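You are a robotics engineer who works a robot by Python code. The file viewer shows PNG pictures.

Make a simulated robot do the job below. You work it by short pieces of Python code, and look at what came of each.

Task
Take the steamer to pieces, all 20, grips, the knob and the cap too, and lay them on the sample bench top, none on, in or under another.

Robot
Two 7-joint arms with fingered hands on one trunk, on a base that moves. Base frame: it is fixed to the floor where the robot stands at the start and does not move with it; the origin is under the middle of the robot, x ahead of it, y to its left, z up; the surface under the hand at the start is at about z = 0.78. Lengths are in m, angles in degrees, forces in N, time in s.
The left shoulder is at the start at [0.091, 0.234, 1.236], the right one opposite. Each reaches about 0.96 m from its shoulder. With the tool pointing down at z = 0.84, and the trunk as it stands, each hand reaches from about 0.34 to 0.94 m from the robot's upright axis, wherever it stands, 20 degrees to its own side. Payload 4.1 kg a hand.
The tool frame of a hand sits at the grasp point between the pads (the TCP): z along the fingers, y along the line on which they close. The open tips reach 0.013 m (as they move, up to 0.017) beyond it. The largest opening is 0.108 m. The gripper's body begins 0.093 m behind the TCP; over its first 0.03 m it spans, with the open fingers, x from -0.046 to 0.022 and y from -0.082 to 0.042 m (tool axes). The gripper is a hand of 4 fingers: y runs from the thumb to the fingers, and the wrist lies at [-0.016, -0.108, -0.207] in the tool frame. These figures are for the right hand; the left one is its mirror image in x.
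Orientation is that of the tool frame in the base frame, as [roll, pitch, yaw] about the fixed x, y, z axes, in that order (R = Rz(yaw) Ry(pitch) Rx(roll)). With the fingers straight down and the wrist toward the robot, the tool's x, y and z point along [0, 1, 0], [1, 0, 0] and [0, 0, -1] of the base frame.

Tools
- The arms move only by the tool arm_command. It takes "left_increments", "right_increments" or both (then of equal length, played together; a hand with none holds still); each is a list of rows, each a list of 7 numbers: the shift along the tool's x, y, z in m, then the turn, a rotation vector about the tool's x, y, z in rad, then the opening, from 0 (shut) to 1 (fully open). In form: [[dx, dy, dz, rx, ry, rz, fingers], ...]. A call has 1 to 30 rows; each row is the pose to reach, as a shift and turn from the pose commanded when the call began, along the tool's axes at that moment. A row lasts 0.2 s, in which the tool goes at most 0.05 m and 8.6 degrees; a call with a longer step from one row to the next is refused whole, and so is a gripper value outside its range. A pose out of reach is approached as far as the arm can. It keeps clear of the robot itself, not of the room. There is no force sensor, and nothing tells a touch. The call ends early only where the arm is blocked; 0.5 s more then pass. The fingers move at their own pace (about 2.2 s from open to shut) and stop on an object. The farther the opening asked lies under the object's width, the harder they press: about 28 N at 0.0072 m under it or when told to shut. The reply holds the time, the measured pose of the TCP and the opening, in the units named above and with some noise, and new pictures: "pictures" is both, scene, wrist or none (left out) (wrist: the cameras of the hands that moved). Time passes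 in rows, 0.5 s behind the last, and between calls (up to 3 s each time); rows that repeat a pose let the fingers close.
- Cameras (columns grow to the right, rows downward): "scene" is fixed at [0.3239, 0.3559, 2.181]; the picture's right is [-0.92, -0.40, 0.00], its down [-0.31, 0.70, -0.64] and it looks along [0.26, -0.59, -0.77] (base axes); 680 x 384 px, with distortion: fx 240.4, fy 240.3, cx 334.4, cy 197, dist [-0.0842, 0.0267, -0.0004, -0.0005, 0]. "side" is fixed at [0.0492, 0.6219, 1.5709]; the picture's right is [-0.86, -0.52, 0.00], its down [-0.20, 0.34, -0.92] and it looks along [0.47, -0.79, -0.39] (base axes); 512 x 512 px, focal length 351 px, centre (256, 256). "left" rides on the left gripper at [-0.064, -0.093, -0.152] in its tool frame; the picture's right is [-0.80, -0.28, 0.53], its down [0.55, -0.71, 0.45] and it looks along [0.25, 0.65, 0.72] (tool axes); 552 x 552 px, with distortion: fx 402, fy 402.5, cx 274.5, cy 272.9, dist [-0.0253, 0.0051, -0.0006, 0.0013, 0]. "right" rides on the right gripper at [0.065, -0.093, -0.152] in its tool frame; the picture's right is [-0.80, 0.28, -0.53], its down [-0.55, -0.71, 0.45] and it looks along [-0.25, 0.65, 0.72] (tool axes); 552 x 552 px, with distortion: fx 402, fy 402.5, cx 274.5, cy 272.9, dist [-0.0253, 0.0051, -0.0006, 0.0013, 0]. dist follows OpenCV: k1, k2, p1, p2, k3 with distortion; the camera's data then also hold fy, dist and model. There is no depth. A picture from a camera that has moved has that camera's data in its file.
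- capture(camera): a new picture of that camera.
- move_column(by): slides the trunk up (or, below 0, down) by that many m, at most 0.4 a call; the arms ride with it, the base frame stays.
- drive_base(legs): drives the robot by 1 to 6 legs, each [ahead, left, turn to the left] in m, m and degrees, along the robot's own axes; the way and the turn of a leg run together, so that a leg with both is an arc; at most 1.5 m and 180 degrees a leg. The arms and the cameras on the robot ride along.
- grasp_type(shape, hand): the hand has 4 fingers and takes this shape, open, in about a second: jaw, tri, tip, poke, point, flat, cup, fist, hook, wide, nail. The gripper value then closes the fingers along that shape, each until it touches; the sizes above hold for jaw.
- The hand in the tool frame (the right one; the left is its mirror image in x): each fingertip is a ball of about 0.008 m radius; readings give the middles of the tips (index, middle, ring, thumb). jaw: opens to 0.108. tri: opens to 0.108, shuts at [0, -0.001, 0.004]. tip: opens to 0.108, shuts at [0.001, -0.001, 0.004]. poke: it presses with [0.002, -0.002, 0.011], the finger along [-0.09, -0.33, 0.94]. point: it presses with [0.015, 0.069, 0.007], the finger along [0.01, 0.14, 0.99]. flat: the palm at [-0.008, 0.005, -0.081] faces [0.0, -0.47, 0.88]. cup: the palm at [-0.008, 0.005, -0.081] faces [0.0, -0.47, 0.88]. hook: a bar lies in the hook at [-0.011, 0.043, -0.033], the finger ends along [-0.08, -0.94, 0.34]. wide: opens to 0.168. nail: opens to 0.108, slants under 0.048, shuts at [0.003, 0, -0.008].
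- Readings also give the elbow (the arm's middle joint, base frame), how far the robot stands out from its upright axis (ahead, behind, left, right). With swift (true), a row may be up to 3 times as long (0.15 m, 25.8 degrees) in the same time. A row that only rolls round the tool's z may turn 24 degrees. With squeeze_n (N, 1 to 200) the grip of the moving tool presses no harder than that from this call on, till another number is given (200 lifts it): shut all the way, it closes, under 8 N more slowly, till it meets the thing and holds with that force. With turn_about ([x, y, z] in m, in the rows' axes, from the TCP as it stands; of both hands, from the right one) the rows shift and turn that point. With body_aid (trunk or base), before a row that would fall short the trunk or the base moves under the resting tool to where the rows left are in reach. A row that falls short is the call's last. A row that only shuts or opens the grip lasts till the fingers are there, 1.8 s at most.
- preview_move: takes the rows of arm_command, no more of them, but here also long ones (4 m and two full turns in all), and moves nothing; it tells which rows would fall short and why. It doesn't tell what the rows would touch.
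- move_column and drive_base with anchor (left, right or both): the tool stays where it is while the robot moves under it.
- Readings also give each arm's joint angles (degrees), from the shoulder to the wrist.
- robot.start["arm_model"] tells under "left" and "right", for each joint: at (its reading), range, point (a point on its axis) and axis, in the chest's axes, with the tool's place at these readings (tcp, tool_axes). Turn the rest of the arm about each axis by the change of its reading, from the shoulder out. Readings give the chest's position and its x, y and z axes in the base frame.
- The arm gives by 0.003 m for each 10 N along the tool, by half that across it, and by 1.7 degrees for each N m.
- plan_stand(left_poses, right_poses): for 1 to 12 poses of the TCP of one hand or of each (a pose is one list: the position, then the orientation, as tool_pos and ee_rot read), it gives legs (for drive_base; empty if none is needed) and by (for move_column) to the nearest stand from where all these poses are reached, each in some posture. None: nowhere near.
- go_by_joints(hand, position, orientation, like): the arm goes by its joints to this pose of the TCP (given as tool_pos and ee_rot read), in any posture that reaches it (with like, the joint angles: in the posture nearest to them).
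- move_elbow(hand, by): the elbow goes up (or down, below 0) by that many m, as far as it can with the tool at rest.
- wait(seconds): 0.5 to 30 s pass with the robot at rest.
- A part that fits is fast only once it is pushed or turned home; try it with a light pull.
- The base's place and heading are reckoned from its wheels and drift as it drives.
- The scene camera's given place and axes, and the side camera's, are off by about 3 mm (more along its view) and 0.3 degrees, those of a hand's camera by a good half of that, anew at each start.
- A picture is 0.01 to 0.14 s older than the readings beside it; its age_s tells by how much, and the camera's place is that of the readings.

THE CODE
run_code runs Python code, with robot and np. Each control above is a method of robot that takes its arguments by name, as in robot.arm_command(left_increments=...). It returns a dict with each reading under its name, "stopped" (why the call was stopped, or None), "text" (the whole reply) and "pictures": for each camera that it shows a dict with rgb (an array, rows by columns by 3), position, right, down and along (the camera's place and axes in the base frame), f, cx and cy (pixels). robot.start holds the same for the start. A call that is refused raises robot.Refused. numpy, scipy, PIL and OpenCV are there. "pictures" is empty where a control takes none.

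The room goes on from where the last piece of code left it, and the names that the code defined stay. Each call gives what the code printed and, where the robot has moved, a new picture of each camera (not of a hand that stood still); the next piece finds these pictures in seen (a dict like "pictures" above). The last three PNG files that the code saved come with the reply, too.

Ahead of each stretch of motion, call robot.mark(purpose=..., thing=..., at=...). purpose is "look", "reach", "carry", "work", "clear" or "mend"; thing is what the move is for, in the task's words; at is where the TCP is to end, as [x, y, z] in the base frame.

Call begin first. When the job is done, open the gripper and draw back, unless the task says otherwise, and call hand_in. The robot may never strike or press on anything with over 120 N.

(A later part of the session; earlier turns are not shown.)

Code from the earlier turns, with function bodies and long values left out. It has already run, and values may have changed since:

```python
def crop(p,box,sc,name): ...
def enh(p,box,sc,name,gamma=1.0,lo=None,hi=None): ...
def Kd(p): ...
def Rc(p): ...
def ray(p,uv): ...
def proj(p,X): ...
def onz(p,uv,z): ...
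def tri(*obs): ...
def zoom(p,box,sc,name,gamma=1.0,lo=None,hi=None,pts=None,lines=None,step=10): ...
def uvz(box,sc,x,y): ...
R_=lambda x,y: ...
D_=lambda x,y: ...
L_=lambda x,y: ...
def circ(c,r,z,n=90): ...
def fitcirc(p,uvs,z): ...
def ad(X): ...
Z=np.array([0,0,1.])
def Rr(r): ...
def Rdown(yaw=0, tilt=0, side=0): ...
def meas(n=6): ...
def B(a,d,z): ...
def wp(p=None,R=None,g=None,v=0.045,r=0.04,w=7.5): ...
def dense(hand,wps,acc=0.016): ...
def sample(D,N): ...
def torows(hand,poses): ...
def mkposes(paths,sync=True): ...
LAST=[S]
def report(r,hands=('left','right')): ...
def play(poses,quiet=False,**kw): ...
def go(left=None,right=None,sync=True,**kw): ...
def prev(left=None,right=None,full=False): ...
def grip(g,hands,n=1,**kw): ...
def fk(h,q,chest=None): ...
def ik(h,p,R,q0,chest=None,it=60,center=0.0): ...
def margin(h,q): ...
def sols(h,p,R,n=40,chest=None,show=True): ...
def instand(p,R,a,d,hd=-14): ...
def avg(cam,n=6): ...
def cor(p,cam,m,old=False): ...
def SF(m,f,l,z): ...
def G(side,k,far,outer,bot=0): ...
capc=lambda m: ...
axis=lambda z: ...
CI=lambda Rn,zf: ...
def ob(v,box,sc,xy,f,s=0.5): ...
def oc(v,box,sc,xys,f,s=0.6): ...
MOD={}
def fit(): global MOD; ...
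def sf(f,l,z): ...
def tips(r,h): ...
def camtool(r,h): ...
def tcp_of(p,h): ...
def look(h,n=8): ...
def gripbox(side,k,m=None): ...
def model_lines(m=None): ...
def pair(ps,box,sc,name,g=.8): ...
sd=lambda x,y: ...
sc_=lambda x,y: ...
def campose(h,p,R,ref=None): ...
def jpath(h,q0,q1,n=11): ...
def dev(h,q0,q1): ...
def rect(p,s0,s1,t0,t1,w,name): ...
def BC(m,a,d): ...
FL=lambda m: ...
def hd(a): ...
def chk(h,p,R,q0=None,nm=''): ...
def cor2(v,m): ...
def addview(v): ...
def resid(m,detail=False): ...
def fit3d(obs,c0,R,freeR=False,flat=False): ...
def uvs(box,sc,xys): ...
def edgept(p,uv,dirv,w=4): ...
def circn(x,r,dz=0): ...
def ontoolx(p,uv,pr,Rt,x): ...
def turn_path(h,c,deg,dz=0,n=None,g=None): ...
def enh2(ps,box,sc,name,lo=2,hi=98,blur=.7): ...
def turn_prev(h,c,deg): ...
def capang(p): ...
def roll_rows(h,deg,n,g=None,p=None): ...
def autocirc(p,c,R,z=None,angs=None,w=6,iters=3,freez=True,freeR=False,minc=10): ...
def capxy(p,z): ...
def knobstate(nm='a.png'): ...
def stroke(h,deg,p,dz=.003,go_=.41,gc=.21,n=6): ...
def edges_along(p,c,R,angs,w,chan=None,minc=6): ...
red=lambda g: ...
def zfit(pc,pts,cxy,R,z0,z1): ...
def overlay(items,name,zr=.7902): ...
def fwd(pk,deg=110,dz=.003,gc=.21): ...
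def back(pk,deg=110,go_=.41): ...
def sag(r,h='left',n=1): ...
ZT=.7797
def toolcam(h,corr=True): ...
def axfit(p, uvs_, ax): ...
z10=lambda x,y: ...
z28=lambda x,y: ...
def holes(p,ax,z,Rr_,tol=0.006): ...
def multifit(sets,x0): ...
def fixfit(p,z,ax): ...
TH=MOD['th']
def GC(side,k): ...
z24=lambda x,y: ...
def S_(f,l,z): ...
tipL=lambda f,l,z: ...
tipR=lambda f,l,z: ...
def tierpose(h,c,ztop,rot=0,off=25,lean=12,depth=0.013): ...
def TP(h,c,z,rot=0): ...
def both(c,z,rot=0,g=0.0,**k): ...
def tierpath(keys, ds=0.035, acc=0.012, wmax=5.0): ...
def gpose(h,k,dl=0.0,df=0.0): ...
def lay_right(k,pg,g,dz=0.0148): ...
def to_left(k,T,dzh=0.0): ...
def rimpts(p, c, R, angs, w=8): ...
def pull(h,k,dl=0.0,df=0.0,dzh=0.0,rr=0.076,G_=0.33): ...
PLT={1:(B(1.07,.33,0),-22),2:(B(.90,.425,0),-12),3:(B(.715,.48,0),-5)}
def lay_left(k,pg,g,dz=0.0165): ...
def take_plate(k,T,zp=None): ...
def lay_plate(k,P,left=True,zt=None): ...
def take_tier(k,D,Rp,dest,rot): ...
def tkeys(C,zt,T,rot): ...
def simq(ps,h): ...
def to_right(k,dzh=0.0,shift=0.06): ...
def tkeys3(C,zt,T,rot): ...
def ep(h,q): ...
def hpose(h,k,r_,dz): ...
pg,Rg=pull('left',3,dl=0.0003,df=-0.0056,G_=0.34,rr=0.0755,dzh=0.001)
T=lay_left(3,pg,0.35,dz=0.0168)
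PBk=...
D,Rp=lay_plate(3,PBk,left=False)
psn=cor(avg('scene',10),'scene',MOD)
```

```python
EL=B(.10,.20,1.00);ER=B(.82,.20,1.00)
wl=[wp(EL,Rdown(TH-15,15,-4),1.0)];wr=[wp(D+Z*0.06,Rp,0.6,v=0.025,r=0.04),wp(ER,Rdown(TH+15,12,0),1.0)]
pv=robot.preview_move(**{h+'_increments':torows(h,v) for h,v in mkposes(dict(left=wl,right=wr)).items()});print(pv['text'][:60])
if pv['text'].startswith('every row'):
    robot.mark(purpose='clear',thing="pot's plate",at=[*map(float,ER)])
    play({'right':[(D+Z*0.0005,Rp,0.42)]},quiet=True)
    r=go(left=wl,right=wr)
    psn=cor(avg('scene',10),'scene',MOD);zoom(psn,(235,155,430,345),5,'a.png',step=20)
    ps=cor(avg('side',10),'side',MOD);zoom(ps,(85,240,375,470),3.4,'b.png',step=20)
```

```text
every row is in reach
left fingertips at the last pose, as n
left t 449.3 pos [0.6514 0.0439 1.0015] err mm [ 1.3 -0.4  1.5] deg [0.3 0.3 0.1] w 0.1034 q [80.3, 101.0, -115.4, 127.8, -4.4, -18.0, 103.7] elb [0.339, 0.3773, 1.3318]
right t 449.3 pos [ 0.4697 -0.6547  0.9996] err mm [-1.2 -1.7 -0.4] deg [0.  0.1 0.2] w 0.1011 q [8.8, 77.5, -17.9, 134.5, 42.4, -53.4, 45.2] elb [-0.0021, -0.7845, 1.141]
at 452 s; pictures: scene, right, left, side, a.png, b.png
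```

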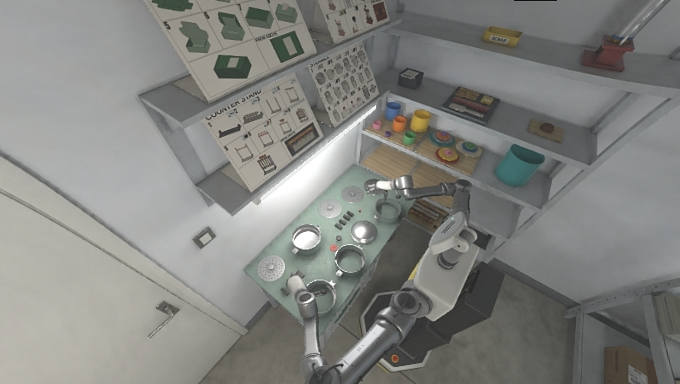

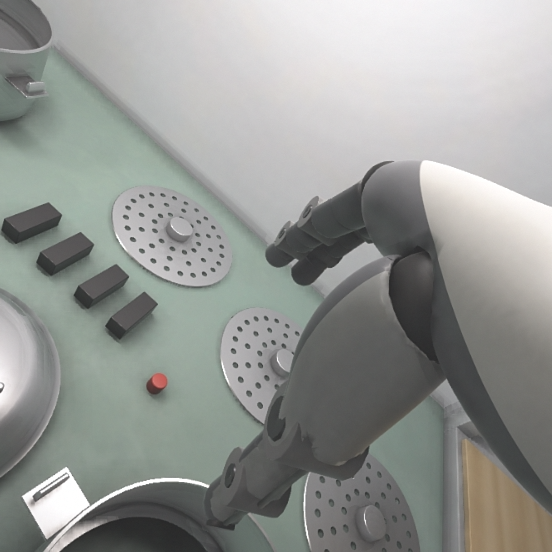

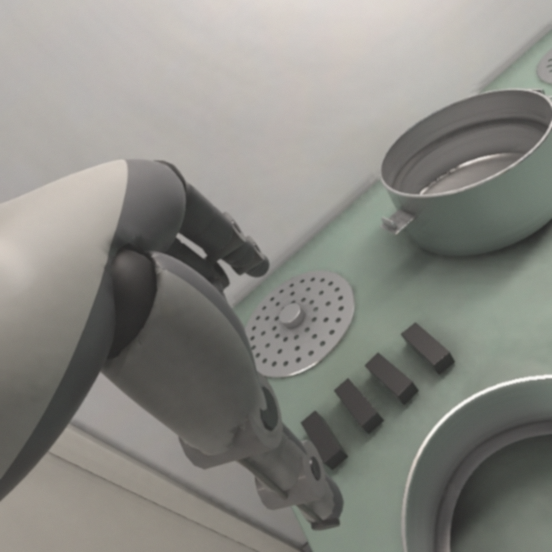

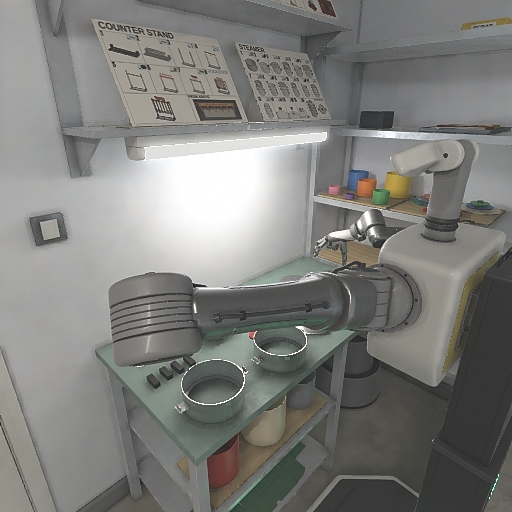

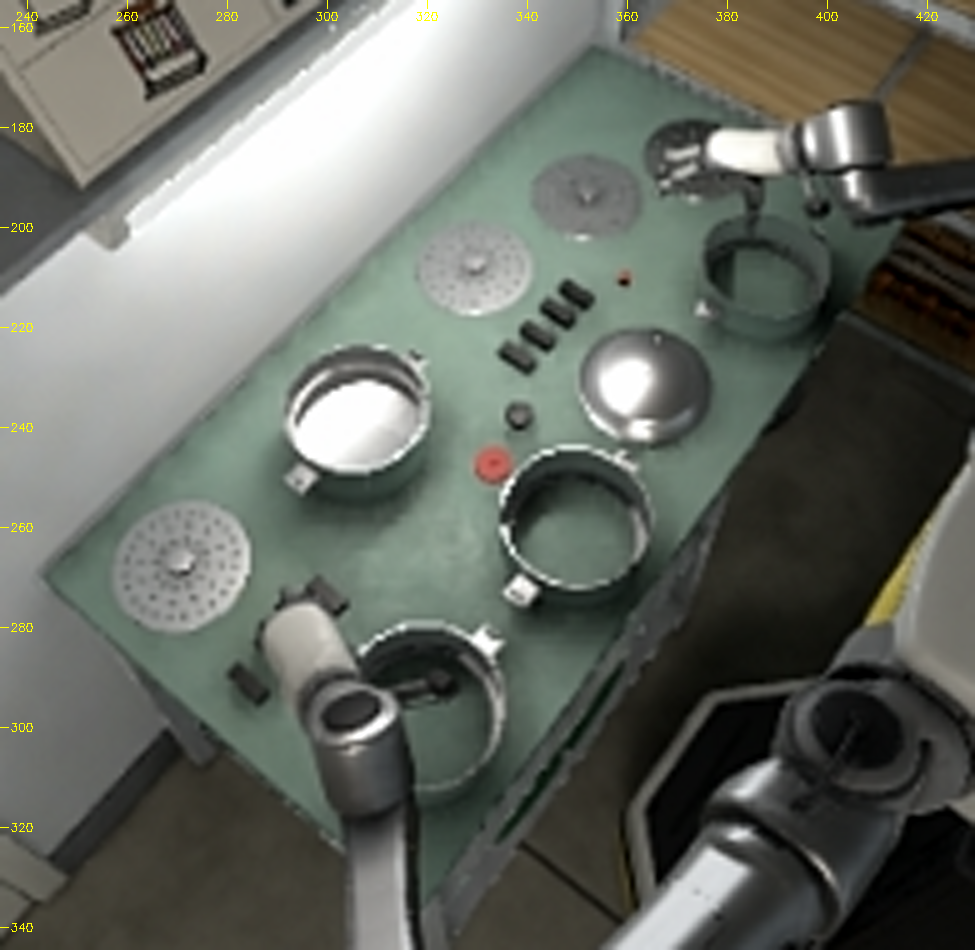

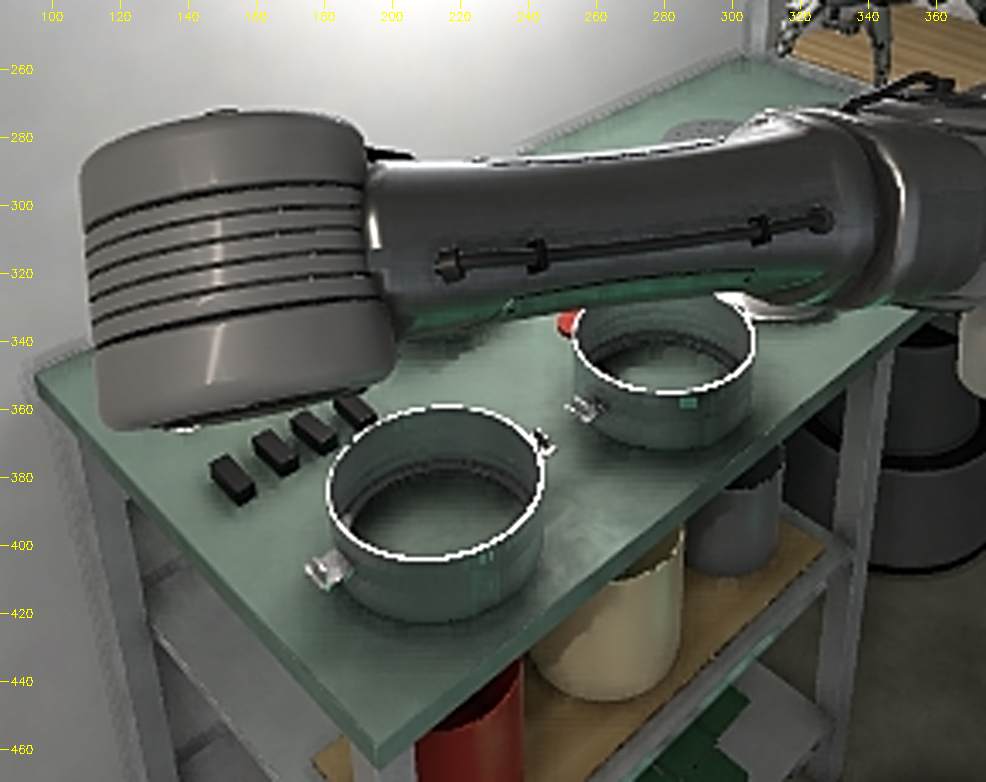

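```python
ps2=cor(avg('scene',16),'scene',MOD)
print('red',[(np.round(ad(c),3),n) for c,n in [(onz(ps2,(333.2,247.4),ZT+0.0065),'collar'),(onz(ps2,(338.5,237.7),ZT+0.028),'knob'),(onz(ps2,(359.4,210.2),ZT+0.013),'cap')]])
pts=[(235+(x+.5)/5-.5,155+(y+.5)/5-.5) for x,y in[(575,447),(630,467),(652,515),(630,571),(580,589),(525,570),(502,520),(520,470)]]
x,e=fit3d([(ps2,pts)],B(.435,.119,ZT+.075),0.0896,flat=True);print('tier',np.round(ad(x[:3]),3),e)
col=onz(ps2,(333.2,247.4),ZT+0.0065);print('gap collar-tier',np.linalg.norm(col[:2]-B(.435,.119,0)[:2])-0.0906-0.024)
zoom(ps2,(315,225,375,280),14,'a.png',lines=[circ(B(.435,.119,0),0.0906,ZT),circ(B(.435,.119,0),0.0896,ZT+.075)])
```

```text
red [(array([0.455, 0.259, 0.786]), 'collar'), (array([0.523, 0.268, 0.808]), 'knob'), (array([0.801, 0.291, 0.793]), 'cap')]
tier [0.425 0.111 0.876] 0.3
gap collar-tier 0.026793383885942525
at 455 s; pictures: a.png
```

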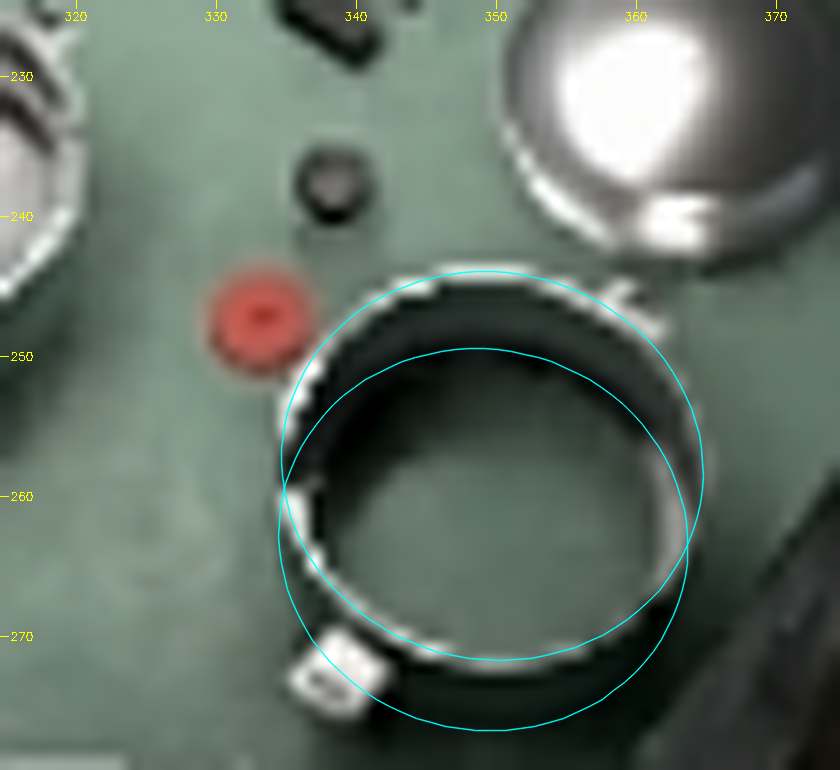

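Request:
hand_in()

```text
Handed in.
```

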